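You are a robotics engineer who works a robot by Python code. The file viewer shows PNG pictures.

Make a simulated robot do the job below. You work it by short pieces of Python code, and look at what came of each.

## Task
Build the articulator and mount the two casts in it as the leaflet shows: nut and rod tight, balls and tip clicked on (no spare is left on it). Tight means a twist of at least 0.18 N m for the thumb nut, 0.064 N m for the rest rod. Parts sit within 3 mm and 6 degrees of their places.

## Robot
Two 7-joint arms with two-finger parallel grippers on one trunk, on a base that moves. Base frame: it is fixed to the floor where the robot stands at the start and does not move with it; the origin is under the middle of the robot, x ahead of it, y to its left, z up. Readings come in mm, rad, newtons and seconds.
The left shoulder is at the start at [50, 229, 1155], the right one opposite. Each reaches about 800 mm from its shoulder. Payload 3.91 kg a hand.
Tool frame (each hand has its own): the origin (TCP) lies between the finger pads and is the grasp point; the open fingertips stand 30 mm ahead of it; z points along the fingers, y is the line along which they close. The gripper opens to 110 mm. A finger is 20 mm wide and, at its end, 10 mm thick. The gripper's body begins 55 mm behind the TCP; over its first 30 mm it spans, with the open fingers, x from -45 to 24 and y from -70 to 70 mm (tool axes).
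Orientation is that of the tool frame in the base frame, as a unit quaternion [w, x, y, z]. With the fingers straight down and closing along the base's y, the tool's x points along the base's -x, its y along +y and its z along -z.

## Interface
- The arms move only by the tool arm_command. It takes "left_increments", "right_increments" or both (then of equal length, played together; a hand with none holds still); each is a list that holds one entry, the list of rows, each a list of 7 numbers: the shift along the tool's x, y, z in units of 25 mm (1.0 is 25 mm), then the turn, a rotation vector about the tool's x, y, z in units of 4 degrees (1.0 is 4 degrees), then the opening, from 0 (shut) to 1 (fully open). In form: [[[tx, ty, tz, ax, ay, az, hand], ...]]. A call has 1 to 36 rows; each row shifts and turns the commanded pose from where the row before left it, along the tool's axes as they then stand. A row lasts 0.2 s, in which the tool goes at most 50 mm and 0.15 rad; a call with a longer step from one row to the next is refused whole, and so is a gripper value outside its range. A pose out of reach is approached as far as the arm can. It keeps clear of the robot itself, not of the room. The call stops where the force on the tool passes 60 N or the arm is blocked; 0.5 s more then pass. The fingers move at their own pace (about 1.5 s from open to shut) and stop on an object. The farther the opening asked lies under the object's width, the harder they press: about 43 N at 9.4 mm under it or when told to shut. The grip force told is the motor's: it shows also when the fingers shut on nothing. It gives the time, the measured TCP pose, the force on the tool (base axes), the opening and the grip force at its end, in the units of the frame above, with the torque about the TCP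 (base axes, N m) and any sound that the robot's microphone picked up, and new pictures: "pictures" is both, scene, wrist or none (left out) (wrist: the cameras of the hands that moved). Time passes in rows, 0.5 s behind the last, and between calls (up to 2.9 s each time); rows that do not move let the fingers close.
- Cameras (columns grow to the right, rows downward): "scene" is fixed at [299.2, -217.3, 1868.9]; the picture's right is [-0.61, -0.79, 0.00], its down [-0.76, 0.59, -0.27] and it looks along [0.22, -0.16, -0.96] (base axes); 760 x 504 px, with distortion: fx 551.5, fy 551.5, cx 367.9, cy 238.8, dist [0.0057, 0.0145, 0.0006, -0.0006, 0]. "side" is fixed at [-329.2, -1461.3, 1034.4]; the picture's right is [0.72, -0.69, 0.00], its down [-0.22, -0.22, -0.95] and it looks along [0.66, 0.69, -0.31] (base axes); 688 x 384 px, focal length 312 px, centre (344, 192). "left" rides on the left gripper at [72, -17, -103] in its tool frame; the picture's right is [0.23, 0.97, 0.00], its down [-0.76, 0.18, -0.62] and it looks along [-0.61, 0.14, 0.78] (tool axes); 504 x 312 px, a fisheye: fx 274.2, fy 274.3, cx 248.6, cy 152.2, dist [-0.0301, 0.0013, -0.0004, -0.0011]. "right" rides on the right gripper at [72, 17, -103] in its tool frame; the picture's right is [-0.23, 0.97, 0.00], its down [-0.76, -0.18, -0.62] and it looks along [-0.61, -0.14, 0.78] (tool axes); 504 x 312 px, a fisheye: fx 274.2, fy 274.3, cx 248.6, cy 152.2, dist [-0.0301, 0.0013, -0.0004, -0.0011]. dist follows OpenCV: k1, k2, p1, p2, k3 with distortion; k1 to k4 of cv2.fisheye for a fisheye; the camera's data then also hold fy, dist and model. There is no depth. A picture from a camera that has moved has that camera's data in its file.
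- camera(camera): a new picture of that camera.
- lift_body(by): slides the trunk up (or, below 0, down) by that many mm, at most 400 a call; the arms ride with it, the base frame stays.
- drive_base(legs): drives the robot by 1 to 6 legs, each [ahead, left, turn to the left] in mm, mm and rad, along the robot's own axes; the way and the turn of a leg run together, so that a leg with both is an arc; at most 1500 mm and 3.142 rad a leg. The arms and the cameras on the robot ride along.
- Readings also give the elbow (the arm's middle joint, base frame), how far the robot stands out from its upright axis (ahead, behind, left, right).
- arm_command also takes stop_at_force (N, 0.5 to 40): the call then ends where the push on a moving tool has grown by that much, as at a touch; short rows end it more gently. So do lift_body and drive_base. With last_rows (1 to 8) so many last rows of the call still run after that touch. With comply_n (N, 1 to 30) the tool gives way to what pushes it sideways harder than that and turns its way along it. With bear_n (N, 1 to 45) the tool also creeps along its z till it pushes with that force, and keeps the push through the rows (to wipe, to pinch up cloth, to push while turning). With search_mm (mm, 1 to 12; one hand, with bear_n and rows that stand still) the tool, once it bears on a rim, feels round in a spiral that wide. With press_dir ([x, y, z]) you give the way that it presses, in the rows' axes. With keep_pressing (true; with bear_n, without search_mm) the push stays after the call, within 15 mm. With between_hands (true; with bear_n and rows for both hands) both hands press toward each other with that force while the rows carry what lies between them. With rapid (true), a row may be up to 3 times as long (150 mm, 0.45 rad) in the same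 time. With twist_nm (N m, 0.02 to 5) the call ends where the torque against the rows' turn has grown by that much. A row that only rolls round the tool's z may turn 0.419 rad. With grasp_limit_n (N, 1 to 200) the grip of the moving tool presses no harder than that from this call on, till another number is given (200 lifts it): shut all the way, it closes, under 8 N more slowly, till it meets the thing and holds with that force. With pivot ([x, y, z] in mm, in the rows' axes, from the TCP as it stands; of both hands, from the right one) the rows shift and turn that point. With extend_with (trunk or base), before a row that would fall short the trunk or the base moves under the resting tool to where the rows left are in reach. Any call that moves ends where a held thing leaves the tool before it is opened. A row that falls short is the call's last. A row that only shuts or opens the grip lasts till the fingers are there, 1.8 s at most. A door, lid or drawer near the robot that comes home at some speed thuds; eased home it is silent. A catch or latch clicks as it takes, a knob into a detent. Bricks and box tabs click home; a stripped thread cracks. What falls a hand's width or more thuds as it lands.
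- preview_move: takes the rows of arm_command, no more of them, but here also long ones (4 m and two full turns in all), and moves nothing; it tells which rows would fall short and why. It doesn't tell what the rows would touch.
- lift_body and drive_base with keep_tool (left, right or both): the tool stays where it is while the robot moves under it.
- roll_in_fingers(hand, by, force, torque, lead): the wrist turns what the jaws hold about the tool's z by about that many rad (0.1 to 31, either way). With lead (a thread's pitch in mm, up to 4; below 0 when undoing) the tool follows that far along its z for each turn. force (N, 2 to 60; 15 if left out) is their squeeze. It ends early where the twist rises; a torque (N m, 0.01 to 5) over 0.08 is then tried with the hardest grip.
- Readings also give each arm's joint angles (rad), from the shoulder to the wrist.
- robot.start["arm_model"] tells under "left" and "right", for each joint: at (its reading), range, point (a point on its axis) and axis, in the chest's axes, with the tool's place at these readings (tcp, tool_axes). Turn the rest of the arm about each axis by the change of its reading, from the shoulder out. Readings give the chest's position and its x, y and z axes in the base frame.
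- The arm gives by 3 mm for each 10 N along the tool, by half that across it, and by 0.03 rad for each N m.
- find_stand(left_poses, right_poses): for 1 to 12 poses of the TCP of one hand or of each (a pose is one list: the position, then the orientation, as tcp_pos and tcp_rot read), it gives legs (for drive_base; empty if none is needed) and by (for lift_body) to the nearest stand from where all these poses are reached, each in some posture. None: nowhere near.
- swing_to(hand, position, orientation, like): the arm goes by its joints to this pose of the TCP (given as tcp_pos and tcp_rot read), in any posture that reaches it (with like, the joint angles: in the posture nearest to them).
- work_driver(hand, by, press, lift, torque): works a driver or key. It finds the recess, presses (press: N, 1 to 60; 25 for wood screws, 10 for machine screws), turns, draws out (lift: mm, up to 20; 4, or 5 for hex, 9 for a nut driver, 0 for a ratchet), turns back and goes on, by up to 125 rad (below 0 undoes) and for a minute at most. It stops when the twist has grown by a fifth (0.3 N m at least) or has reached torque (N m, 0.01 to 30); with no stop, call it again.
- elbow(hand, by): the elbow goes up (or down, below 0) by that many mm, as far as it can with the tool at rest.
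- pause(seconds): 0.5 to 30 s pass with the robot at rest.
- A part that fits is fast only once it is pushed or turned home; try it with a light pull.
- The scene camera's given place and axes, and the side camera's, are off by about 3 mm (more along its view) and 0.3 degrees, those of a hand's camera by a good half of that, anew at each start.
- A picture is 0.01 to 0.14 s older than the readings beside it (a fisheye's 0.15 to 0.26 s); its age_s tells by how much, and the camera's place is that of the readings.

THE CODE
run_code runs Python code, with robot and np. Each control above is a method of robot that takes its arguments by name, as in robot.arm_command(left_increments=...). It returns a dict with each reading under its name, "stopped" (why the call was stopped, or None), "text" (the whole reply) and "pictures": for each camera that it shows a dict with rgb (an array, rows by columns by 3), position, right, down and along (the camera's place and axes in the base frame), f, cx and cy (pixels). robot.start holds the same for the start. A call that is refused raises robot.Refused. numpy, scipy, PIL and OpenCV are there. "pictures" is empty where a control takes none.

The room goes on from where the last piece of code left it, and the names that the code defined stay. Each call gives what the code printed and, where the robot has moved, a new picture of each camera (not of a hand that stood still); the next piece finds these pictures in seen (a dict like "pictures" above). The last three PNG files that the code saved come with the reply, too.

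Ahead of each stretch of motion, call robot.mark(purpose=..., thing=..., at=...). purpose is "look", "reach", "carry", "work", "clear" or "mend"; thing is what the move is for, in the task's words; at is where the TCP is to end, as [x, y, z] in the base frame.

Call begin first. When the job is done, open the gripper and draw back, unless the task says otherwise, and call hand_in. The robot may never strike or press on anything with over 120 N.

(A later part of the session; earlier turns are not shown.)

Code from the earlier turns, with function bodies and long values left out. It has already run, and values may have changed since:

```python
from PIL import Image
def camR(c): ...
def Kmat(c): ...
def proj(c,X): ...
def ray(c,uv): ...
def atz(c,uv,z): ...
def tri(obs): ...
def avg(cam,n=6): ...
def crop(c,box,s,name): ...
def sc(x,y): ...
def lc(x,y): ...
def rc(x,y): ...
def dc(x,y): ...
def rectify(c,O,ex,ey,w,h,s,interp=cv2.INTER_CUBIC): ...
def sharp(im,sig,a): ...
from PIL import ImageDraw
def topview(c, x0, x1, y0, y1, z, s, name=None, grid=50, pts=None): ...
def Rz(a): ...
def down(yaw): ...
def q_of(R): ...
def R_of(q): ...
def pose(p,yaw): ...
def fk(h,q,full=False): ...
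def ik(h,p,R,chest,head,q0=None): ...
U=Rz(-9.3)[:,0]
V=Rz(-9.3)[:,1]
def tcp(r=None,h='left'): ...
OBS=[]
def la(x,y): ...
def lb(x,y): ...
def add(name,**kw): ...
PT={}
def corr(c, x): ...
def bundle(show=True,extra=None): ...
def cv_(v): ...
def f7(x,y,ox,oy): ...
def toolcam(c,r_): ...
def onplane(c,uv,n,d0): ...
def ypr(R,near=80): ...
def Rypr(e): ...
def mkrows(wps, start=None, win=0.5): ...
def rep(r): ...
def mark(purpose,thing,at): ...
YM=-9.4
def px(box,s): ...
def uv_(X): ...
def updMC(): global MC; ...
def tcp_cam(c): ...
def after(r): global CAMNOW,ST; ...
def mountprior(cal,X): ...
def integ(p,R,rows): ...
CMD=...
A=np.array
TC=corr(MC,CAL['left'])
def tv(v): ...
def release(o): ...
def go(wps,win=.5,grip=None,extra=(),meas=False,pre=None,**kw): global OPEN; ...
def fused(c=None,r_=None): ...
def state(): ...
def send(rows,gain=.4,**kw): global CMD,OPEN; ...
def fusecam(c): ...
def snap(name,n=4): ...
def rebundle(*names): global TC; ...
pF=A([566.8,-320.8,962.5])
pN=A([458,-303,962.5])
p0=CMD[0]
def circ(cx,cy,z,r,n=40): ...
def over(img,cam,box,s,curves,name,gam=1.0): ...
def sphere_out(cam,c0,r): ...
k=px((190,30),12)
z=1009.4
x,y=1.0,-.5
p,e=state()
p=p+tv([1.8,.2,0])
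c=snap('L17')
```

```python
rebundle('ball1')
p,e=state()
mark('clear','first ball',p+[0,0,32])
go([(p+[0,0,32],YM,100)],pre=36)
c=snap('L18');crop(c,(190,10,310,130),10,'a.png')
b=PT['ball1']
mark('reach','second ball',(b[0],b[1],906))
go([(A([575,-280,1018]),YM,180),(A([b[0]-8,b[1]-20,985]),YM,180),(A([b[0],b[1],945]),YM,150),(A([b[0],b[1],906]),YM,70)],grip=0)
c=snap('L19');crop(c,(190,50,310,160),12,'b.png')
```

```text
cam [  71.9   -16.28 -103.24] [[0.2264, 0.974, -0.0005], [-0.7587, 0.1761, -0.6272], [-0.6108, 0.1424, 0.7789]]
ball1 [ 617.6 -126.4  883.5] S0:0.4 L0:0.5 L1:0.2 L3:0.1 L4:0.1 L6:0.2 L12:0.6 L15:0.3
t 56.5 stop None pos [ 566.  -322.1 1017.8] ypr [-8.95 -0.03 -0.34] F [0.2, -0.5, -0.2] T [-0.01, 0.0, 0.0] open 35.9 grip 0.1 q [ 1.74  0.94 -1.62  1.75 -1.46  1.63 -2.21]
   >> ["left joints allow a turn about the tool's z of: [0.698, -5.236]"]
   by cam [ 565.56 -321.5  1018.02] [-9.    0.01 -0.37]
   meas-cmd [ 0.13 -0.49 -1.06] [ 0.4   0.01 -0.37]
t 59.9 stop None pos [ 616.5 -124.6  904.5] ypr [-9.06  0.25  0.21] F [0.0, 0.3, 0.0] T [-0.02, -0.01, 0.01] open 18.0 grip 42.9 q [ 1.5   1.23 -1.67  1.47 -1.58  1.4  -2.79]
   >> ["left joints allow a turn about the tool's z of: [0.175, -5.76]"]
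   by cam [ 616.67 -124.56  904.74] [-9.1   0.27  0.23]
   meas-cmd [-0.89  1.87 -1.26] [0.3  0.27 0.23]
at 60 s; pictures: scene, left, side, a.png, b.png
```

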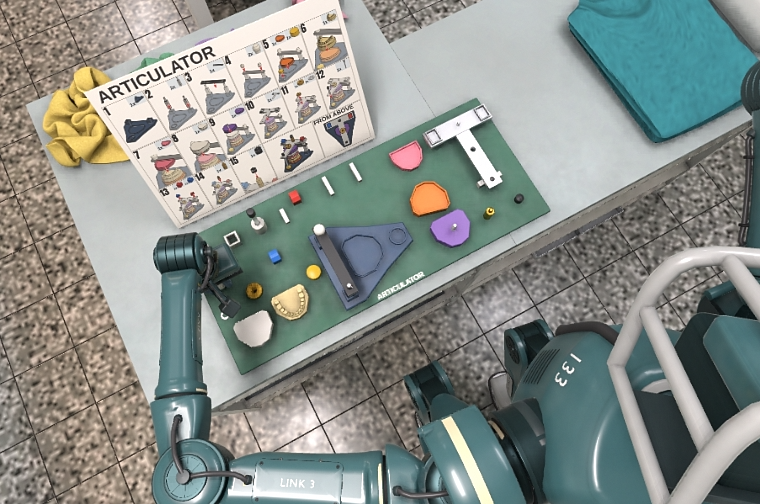

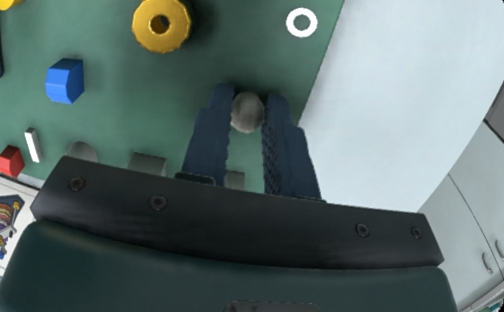

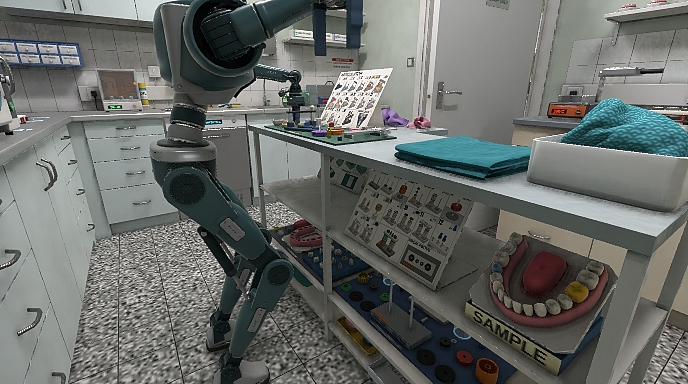

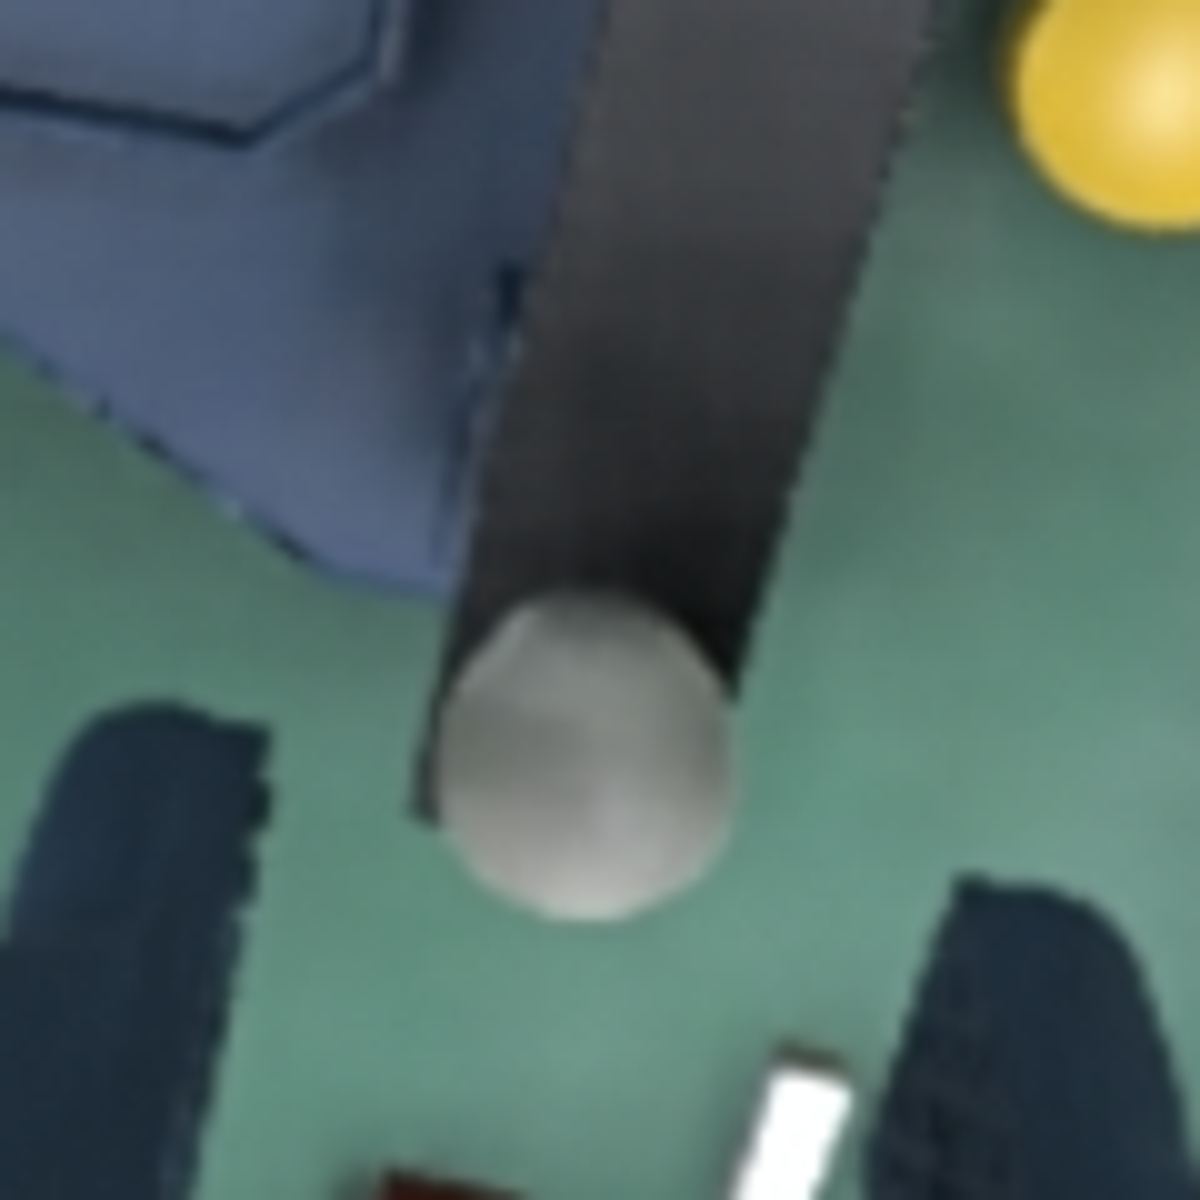

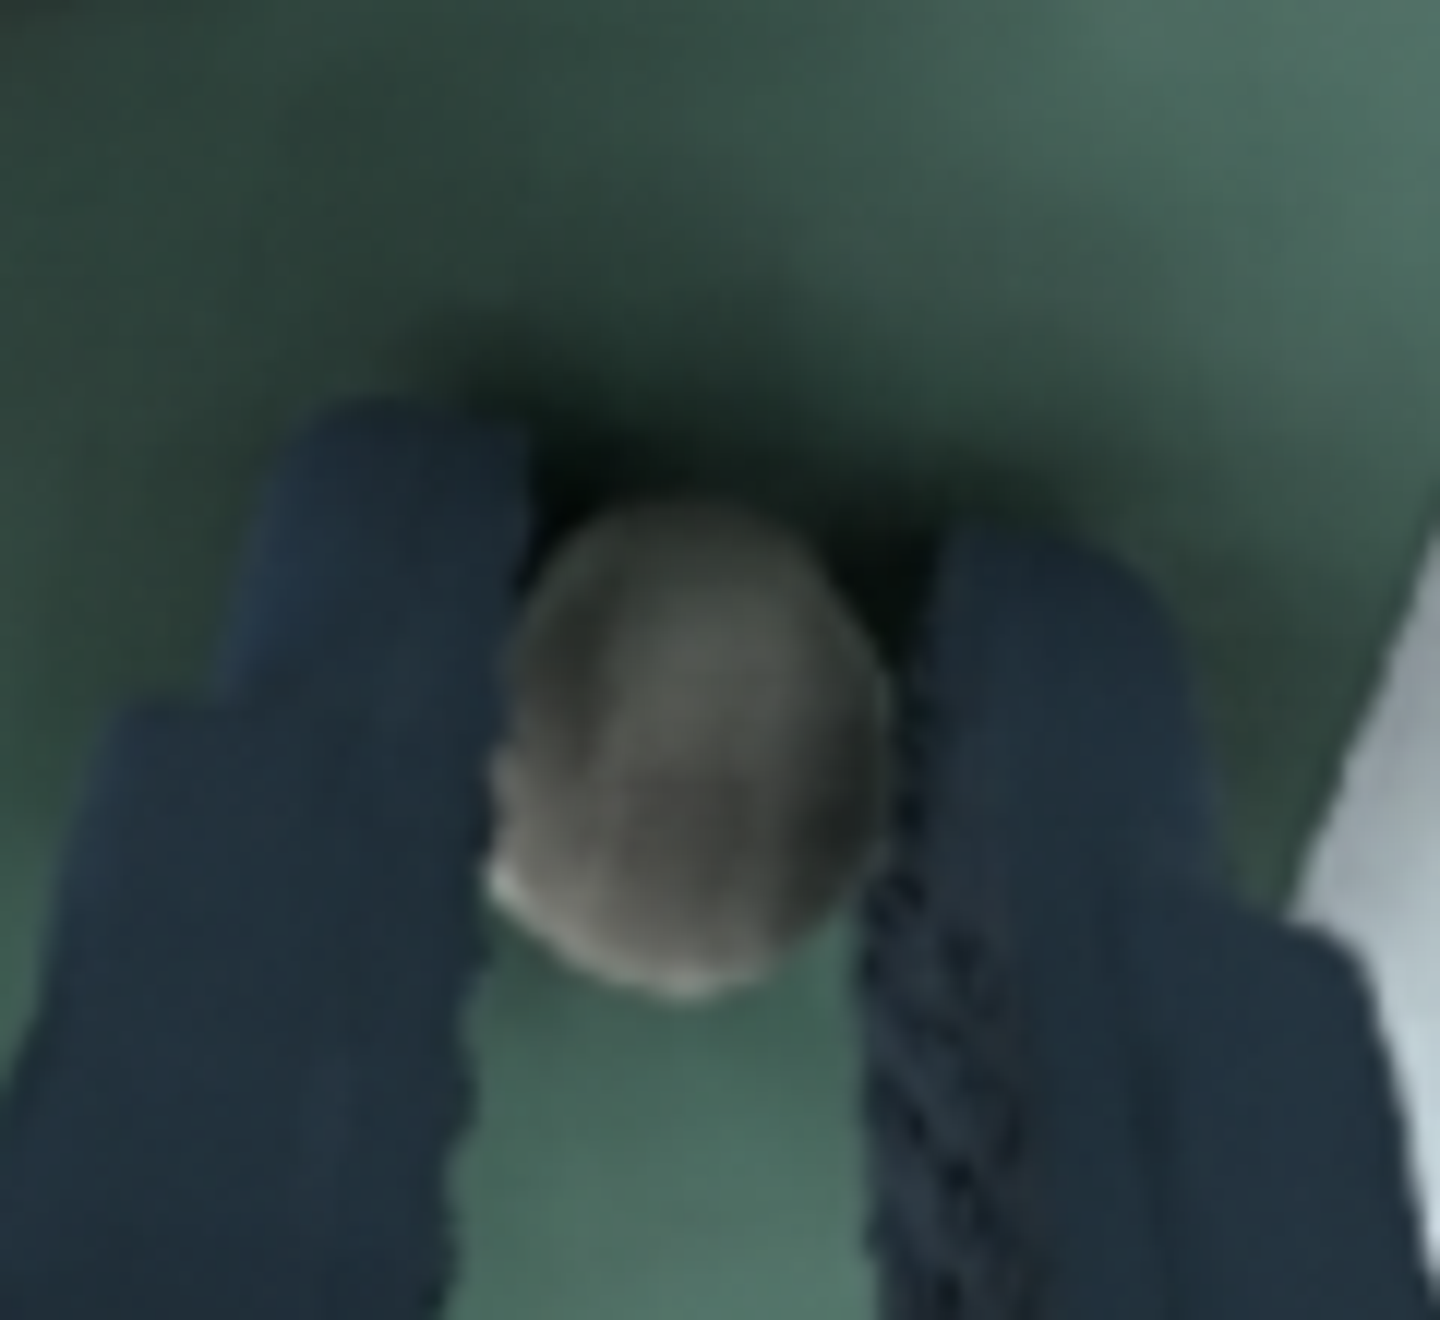

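```python
k=px((190,50),12);bx=atz(TC,k(688,783),904.6-884)[0];print('ball in tool',bx)
add('washer',L19=(301.6,22.0))
tp=pN-down(YM)@A([bx[0]-.3,0,0])+[-.5,0,0]
mark('carry','second ball',(tp[0],tp[1],985))
p0=CMD[0]
go([(p0+[0,0,35],YM,90),(A([540,-200,1012]),YM,180),(A([tp[0],tp[1],1020]),YM,150),(A([tp[0],tp[1],1009]),YM,40)])
c=snap('L20');z=state()[0][2]
x,y=0,0
over(c,TC,(220,55,280,140),16,[circ(x,y,z-962.5,2.7),circ(x,y,z-961.2,4),circ(x,y,z-950.2,4.7),circ(bx[0],-.3,36.6,7),sphere_out(TC,bx,9.3)],'a.png',gam=.6)
```

```text
ball in tool [-0.84222183 -0.2410325  20.6       ]
t 63.1 stop None pos [ 455.9 -303.6 1008.8] ypr [-9.64  0.22 -0.13] F [1.0, 0.2, 0.0] T [0.01, -0.05, 0.02] open 18.0 grip 42.4 q [ 1.75  1.14 -1.61  2.21 -1.43  1.63 -1.97]
   >> ["left joints allow a turn about the tool's z of: [1.047, -4.887]"]
   by cam [ 455.53 -303.25 1009.18] [-9.62  0.24 -0.15]
   meas-cmd [-0.85 -0.44  0.18] [-0.22  0.24 -0.15]
at 63 s; pictures: scene, left, side, a.png
```

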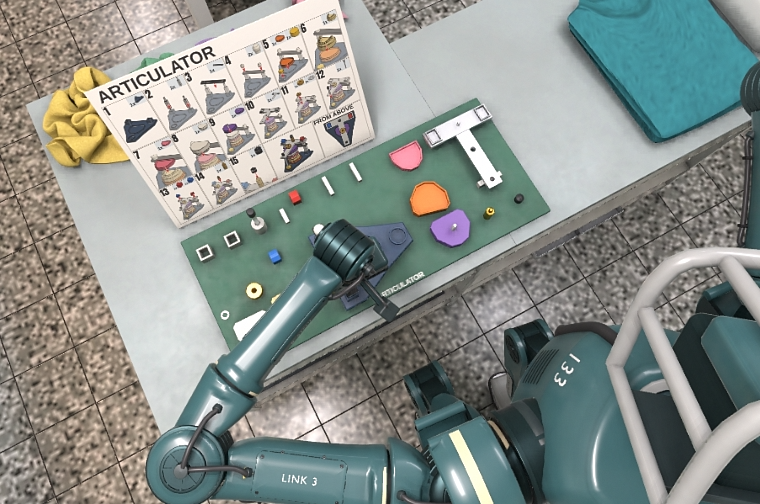

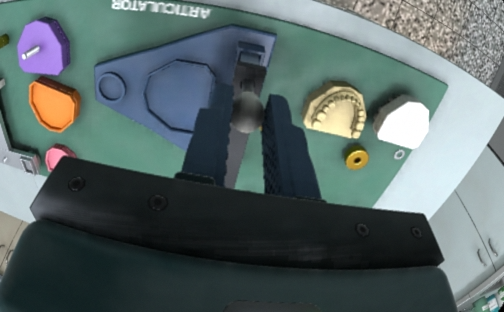

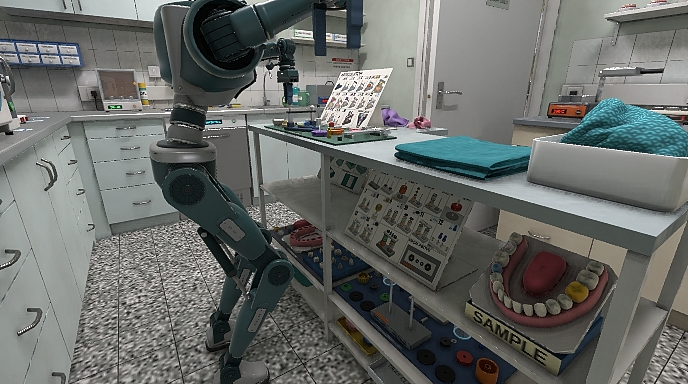

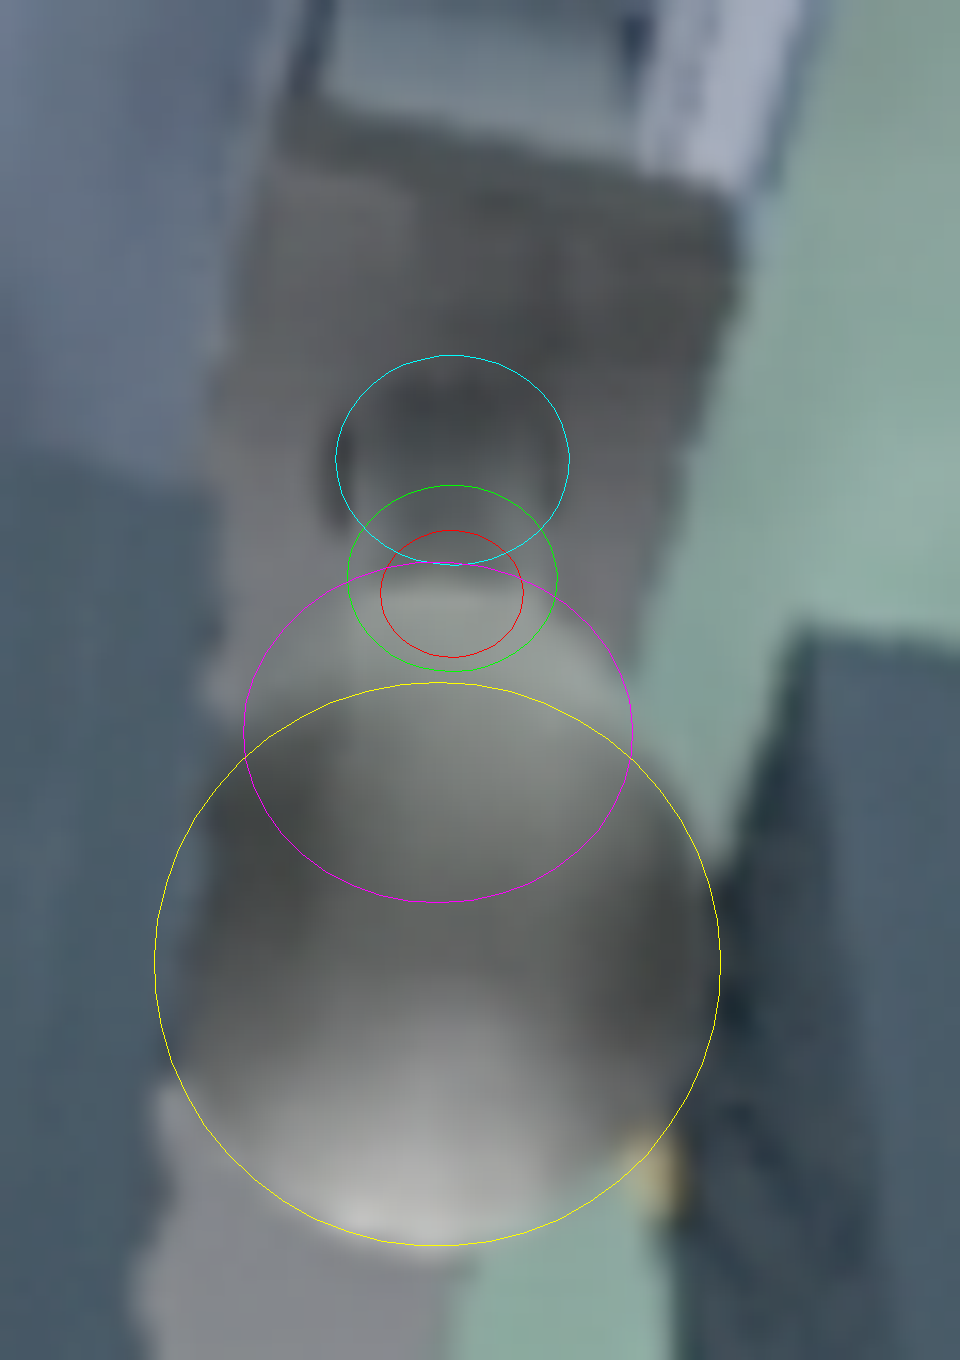

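```python
p,e=state();p=p+tv([-.6,.1,0])
go([(A([p[0],p[1],1002]),e,16),(A([p[0],p[1],981]),e,14)],meas=True,stop_at_force=7)
c=snap('L21');crop(c,(190,30,310,150),10,'b.png')
```

```text
t 66.4 stop stopped in row 13 (left hand): the force on the tool changed by as much as was asked; the commanded pose now lies on the row's line, as far along as the tool got pos [ 457.  -303.2  984.9] ypr [-9.64  0.23 -0.02] F [-0.2, 1.0, 0.8] T [0.06, 0.0, 0.01] open 18.0 grip 42.9 q [ 1.7   1.14 -1.64  2.22 -1.5   1.58 -1.97]
   >> ["left joints allow a turn about the tool's z of: [1.047, -4.887]", 'heard: snap', "stopped in row 13 (left hand): the force on the tool changed by as much as was asked; the commanded pose now lies on the row's line, as far along as the tool got"]
   by cam [ 456.46 -302.99  984.64] [-9.64  0.22 -0.03]
at 66 s; pictures: scene, left, side, b.png
```

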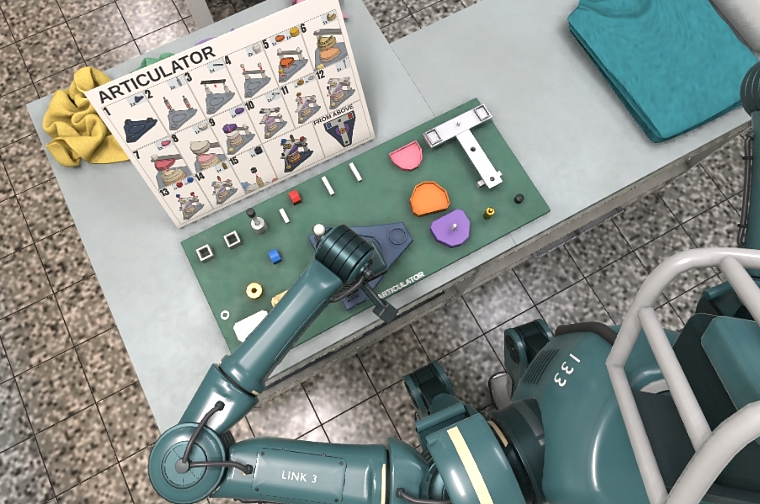

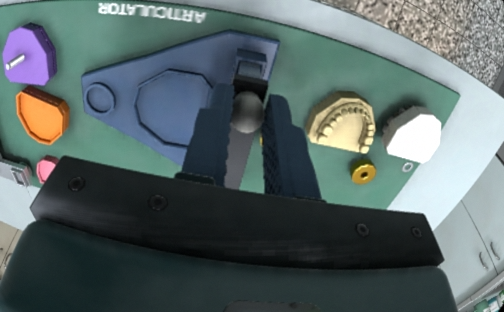

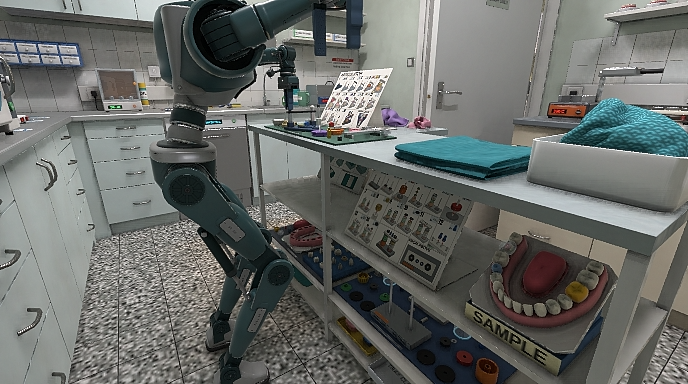

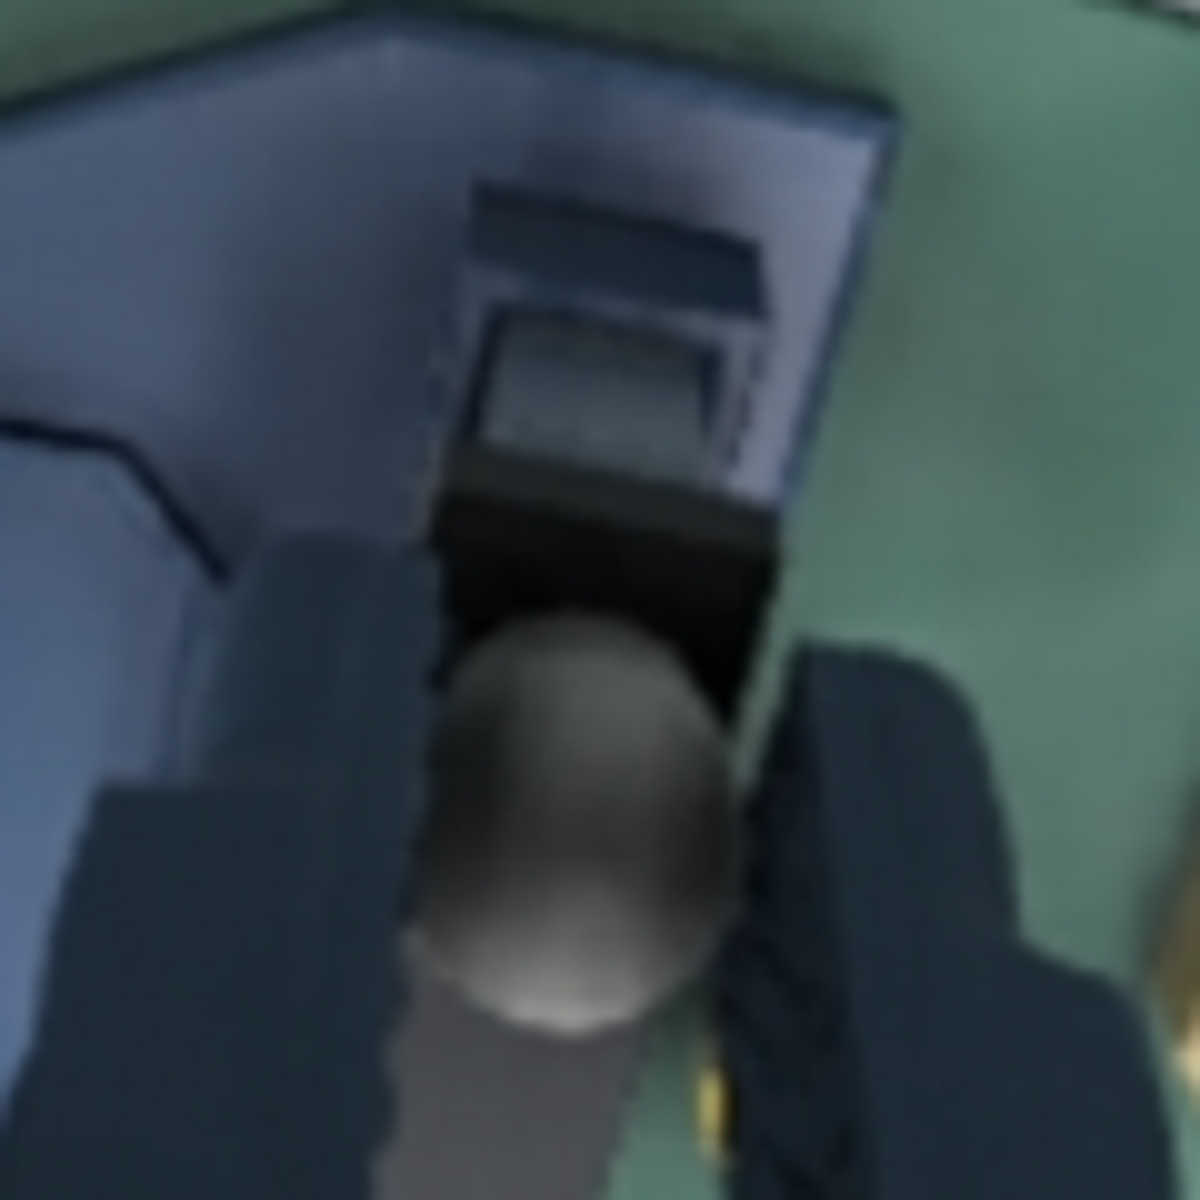

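```python
G0=A([512.3,-311.7,0])
def W(u,v,z): return G0+u*U+v*V+[0,0,z]
def UV(X): X=np.atleast_2d(X);return np.c_[(X-G0)@U,(X-G0)@V,X[:,2]]
def uvview(vn,u0,u1,v0,v1,z,s,curves=(),grid=10,gam=1.):
    c=cv_(vn) if isinstance(vn,str) else vn
    im=rectify(c,W(u1,v1,z),-V,-U,v1-v0,u1-u0,s);im=(255*(im/255.)**gam).astype(np.uint8)
    im=Image.fromarray(im);d=ImageDraw.Draw(im)
    if grid:
        for x in np.arange(np.ceil(u0/grid)*grid,u1,grid):
            d.text((2,(u1-x)*s-5),str(int(x)),fill=(255,255,0))
            for y in np.arange(np.ceil(v0/grid)*grid,v1,grid):
                a,b=(v1-y)*s,(u1-x)*s; d.line([(a-2,b),(a+2,b)],fill=(255,0,0));d.line([(a,b-2),(a,b+2)],fill=(255,0,0))
        for y in np.arange(np.ceil(v0/grid)*grid,v1,grid): d.text(((v1-y)*s-8,2),str(int(y)),fill=(255,255,0))
    for L in curves: d.line([((v1-p[1])*s,(u1-p[0])*s) for p in L],fill=(255,0,255))
    d.text((40,20),str(vn) if isinstance(vn,str) else '',fill=(255,255,255))
    return im
def tile(ims,name,cols=2):
    w,h=ims[0].size;rows=(len(ims)+cols-1)//cols;o=Image.new('RGB',(w*cols,h*rows))
    for i,m in enumerate(ims): o.paste(m,((i%cols)*w,(i//cols)*h))
    o.save(name)
tile([uvview(v,-45,45,-100,-10,885,9,gam=.7) for v in ('L8','L9','L12','L13')],'a.png')
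tile([uvview(v,-10,80,-255,-165,884,9) for v in ('S0','L1','L12','L8')],'b.png')
```

```text
at 66 s; pictures: a.png, b.png
```

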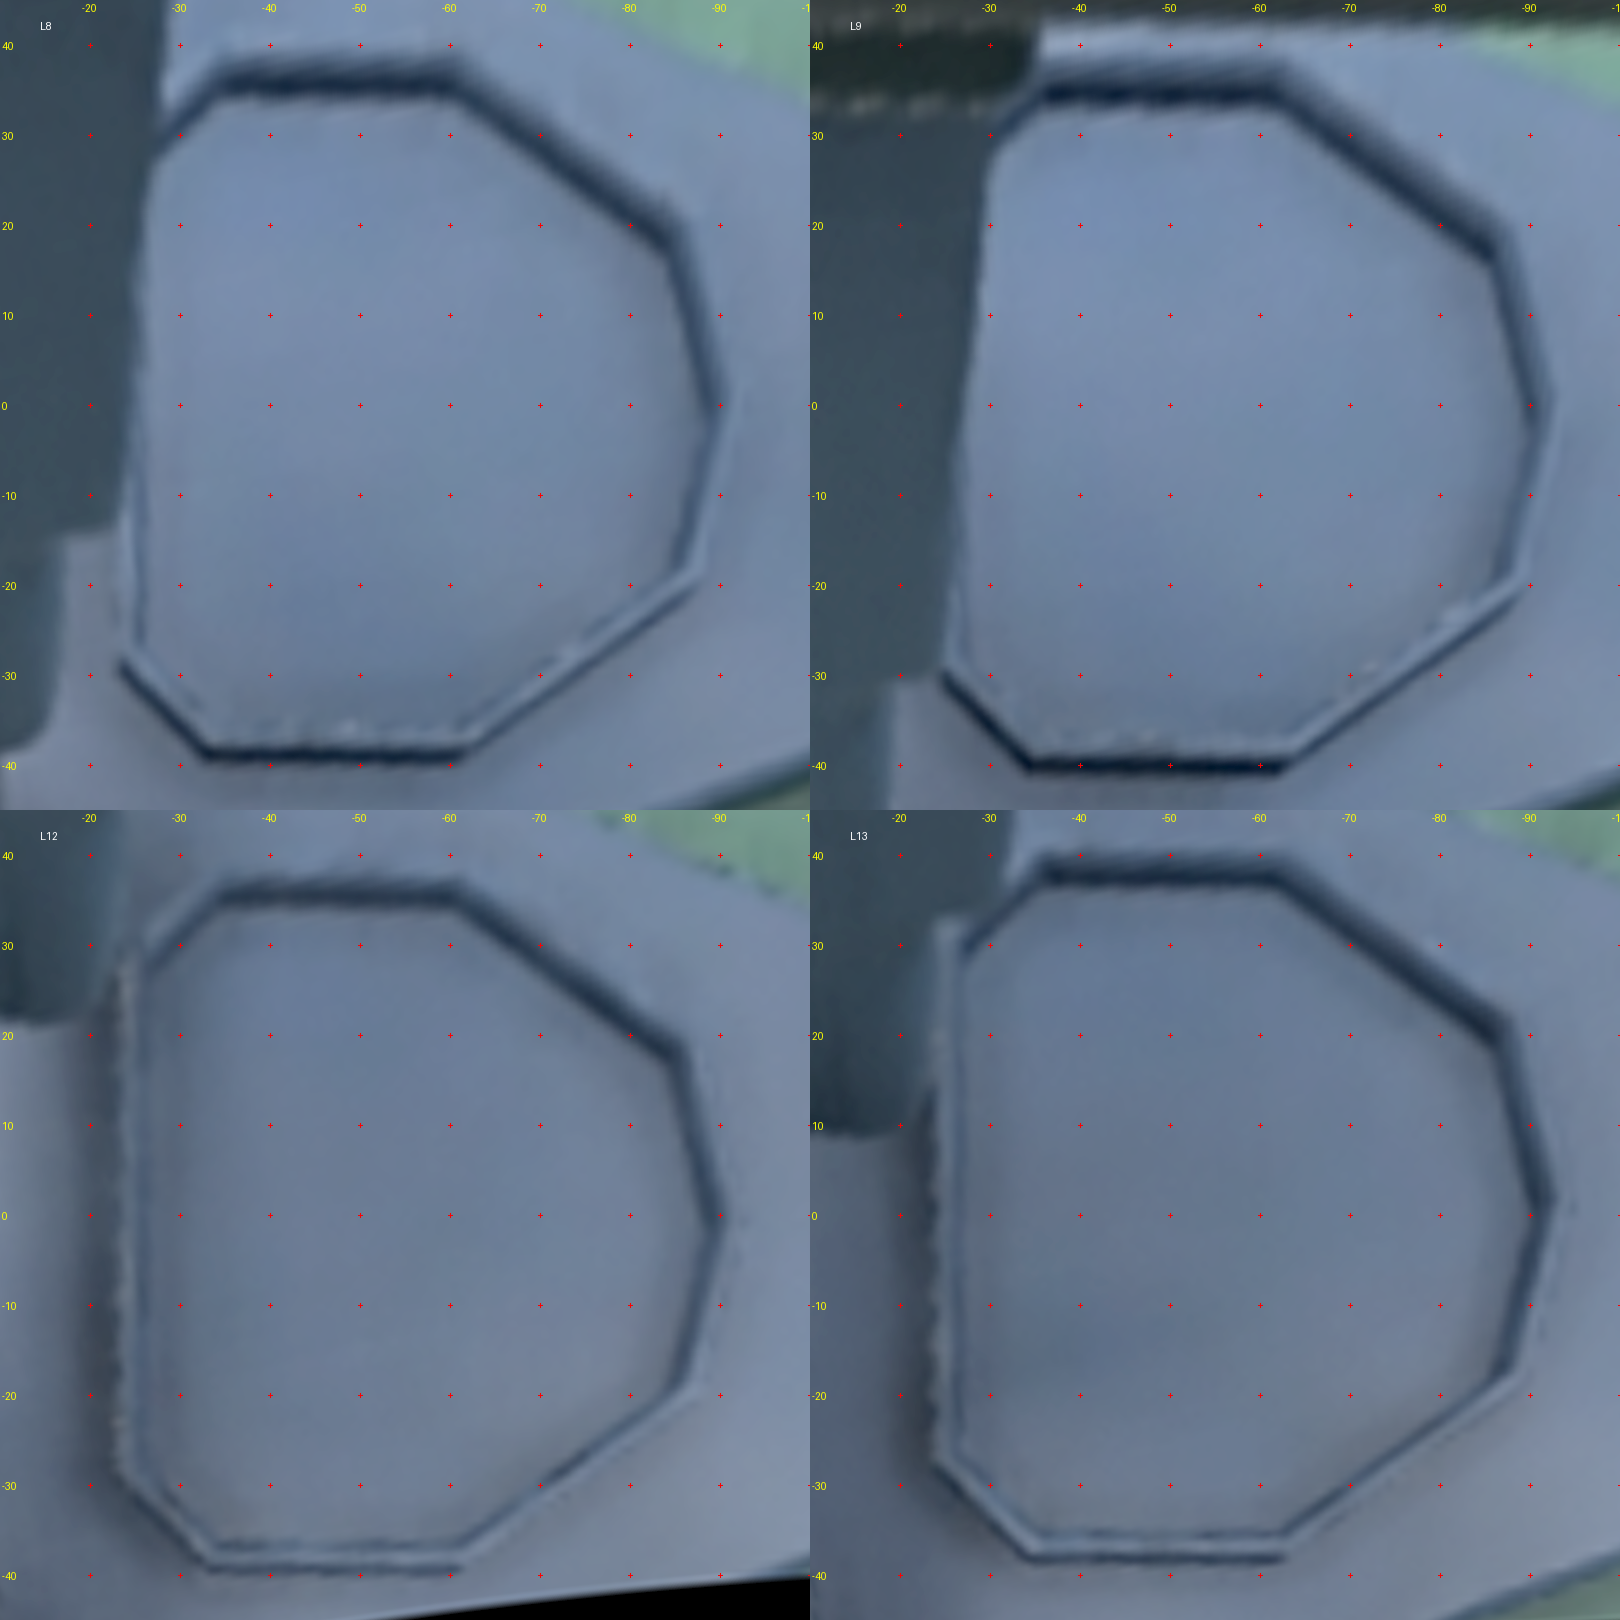

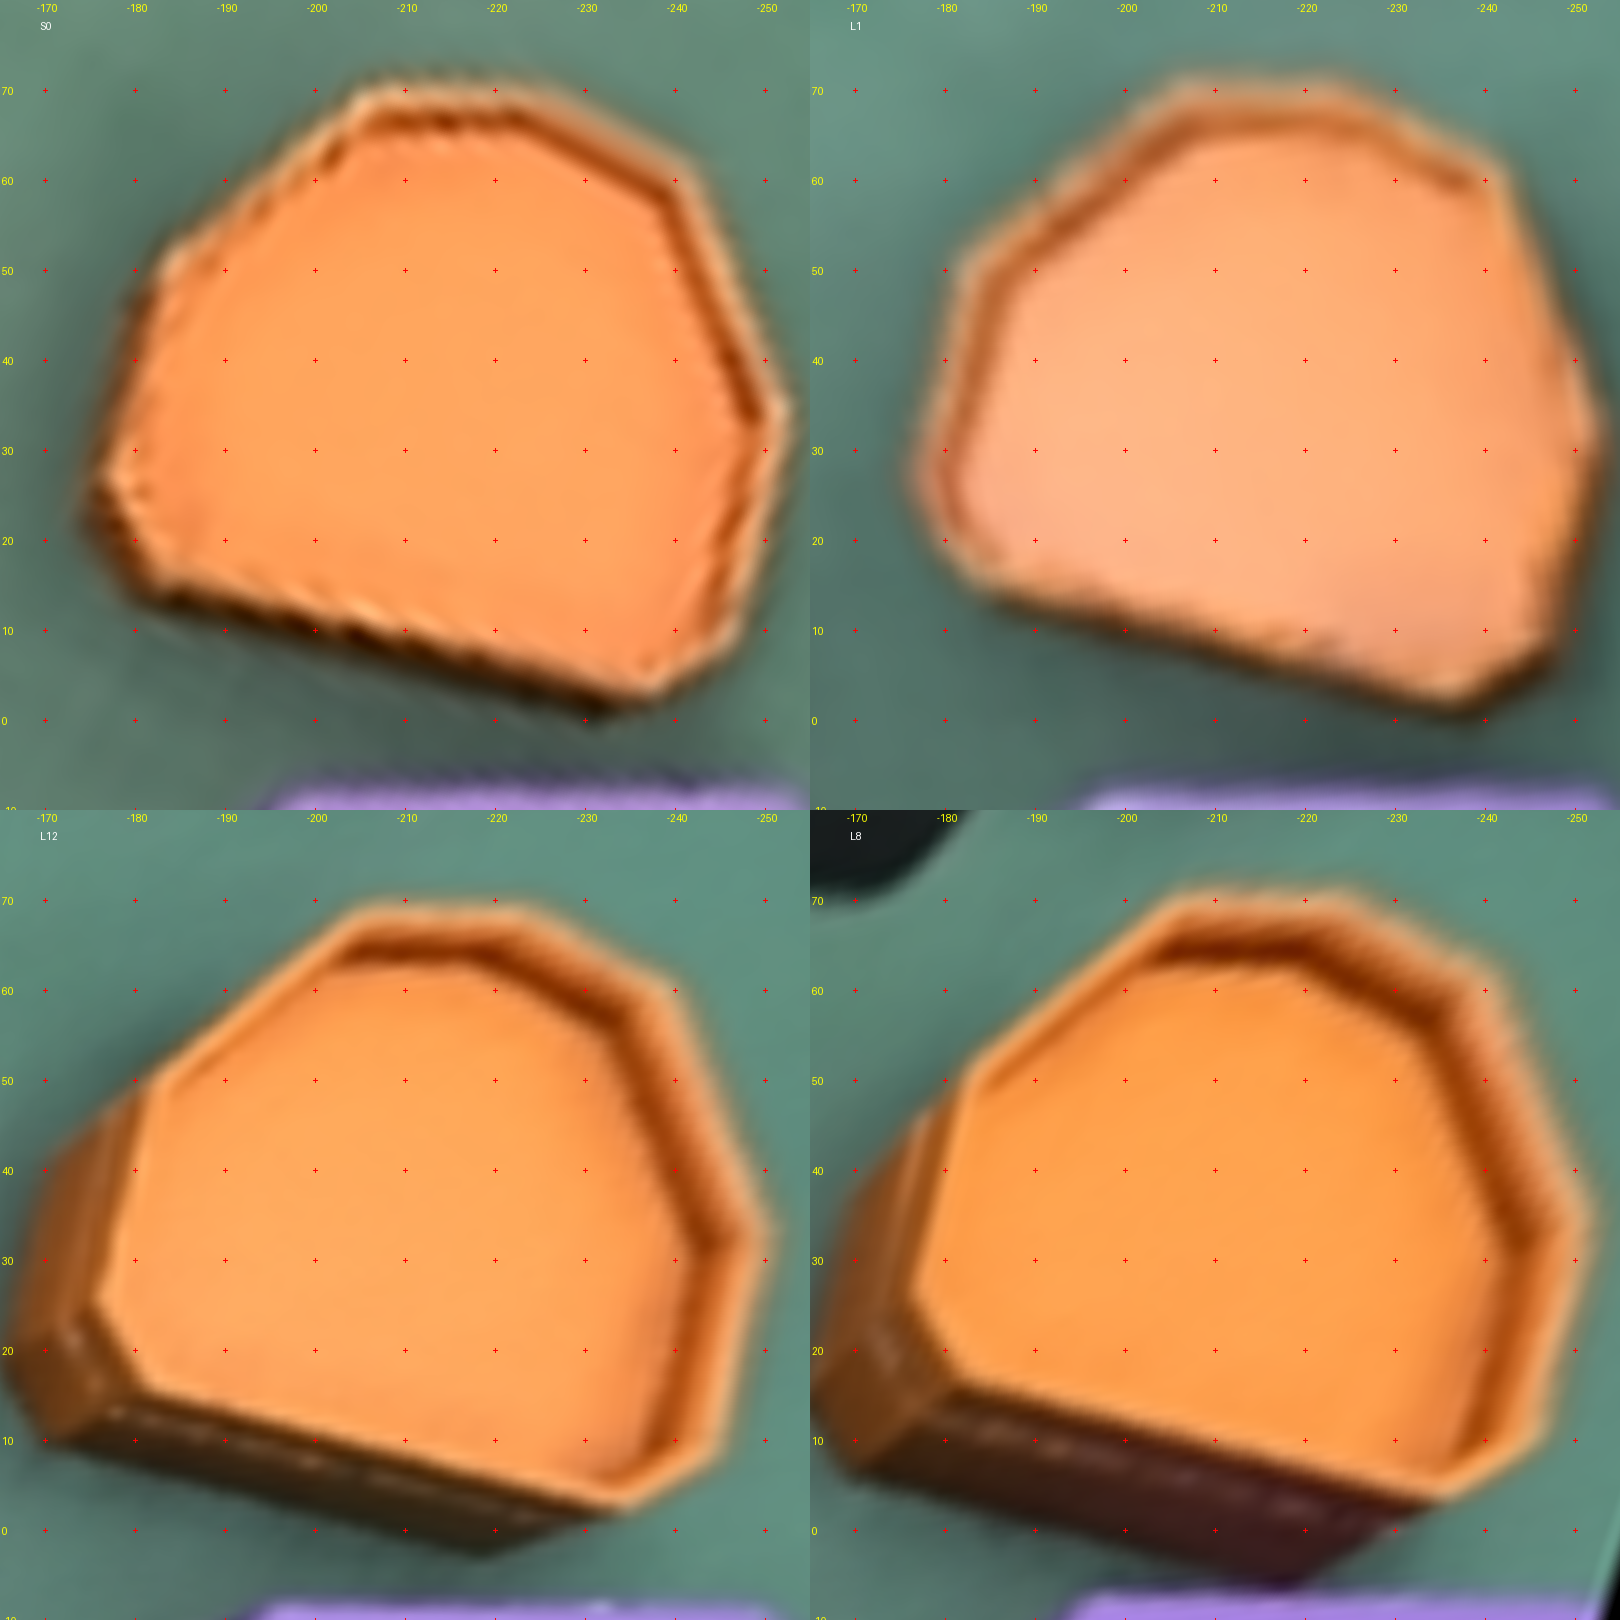

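```python
rebundle('yellow','ringTop','ring');print(UV([PT['yellow'],PT['ringTop'],PT['ring']]).round(1))
YF=80.7
p,e=state()
mark('clear','second ball',p+[0,0,32])
go([(p+[0,0,32],YM,100)],pre=42)
c=snap('L22');crop(c,(0,0,330,200),4.5,'a.png')
y=PT['yellow']+1.5*V
mark('reach','yellow incisal table',(y[0],y[1],905))
go([(A([y[0],y[1],1014])+6*V,YF,100),(A([y[0],y[1],960])+2*V,YF,110),(A([y[0],y[1],935]),YF,60)])
c=snap('L23');crop(c,(130,0,380,210),6,'b.png')
```

```text
cam [  71.91  -16.31 -103.24] [[0.2264, 0.974, -0.0008], [-0.7588, 0.1758, -0.6272], [-0.6107, 0.1426, 0.7789]]
yellow [ 531.5 -274.   881.6] S0:0.1 L0:0.1 L1:0.2 L4:0.1 L6:0.2 L5:0.2 L14:0.2
ringTop [ 490.6 -436.4  884.6] L12:0.3 L8:0.3
ring [ 491.  -438.   880.7] S0:0.2 L0:0.2 L1:0.1
[[ 1.290e+01  4.030e+01  8.816e+02]
 [-1.300e+00 -1.265e+02  8.846e+02]
 [-6.000e-01 -1.280e+02  8.807e+02]]
t 68.5 stop None pos [ 455.6 -303.5 1015.6] ypr [-9.06  0.24  0.1 ] F [-0.1, 0.7, 0.4] T [0.02, -0.01, 0.02] open 41.9 grip 0.0 q [ 1.75  1.14 -1.58  2.2  -1.42  1.65 -1.96]
   >> ["left joints allow a turn about the tool's z of: [1.047, -4.887]"]
   by cam [ 456.13 -303.26 1015.99] [-9.11  0.24 -0.01]
   meas-cmd [-0.34 -0.27 -0.65] [ 0.29  0.24 -0.01]
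t 72.5 stop None pos [ 532.  -271.7  935.3] ypr [ 8.059e+01 -1.000e-02 -1.600e-01] F [-0.3, 0.0, 0.1] T [-0.03, 0.0, 0.03] open 41.9 grip 0.0 q [ 1.61  1.13 -1.71  1.94 -1.6   1.46 -0.66]
   >> ["left joints allow a turn about the tool's z of: [2.269, -3.665]"]
   by cam [ 531.8  -271.39  935.77] [ 8.056e+01  3.000e-02 -2.100e-01]
   meas-cmd [0.02 1.12 0.77] [-0.14  0.03 -0.21]
at 73 s; pictures: scene, left, side, a.png, b.png
```

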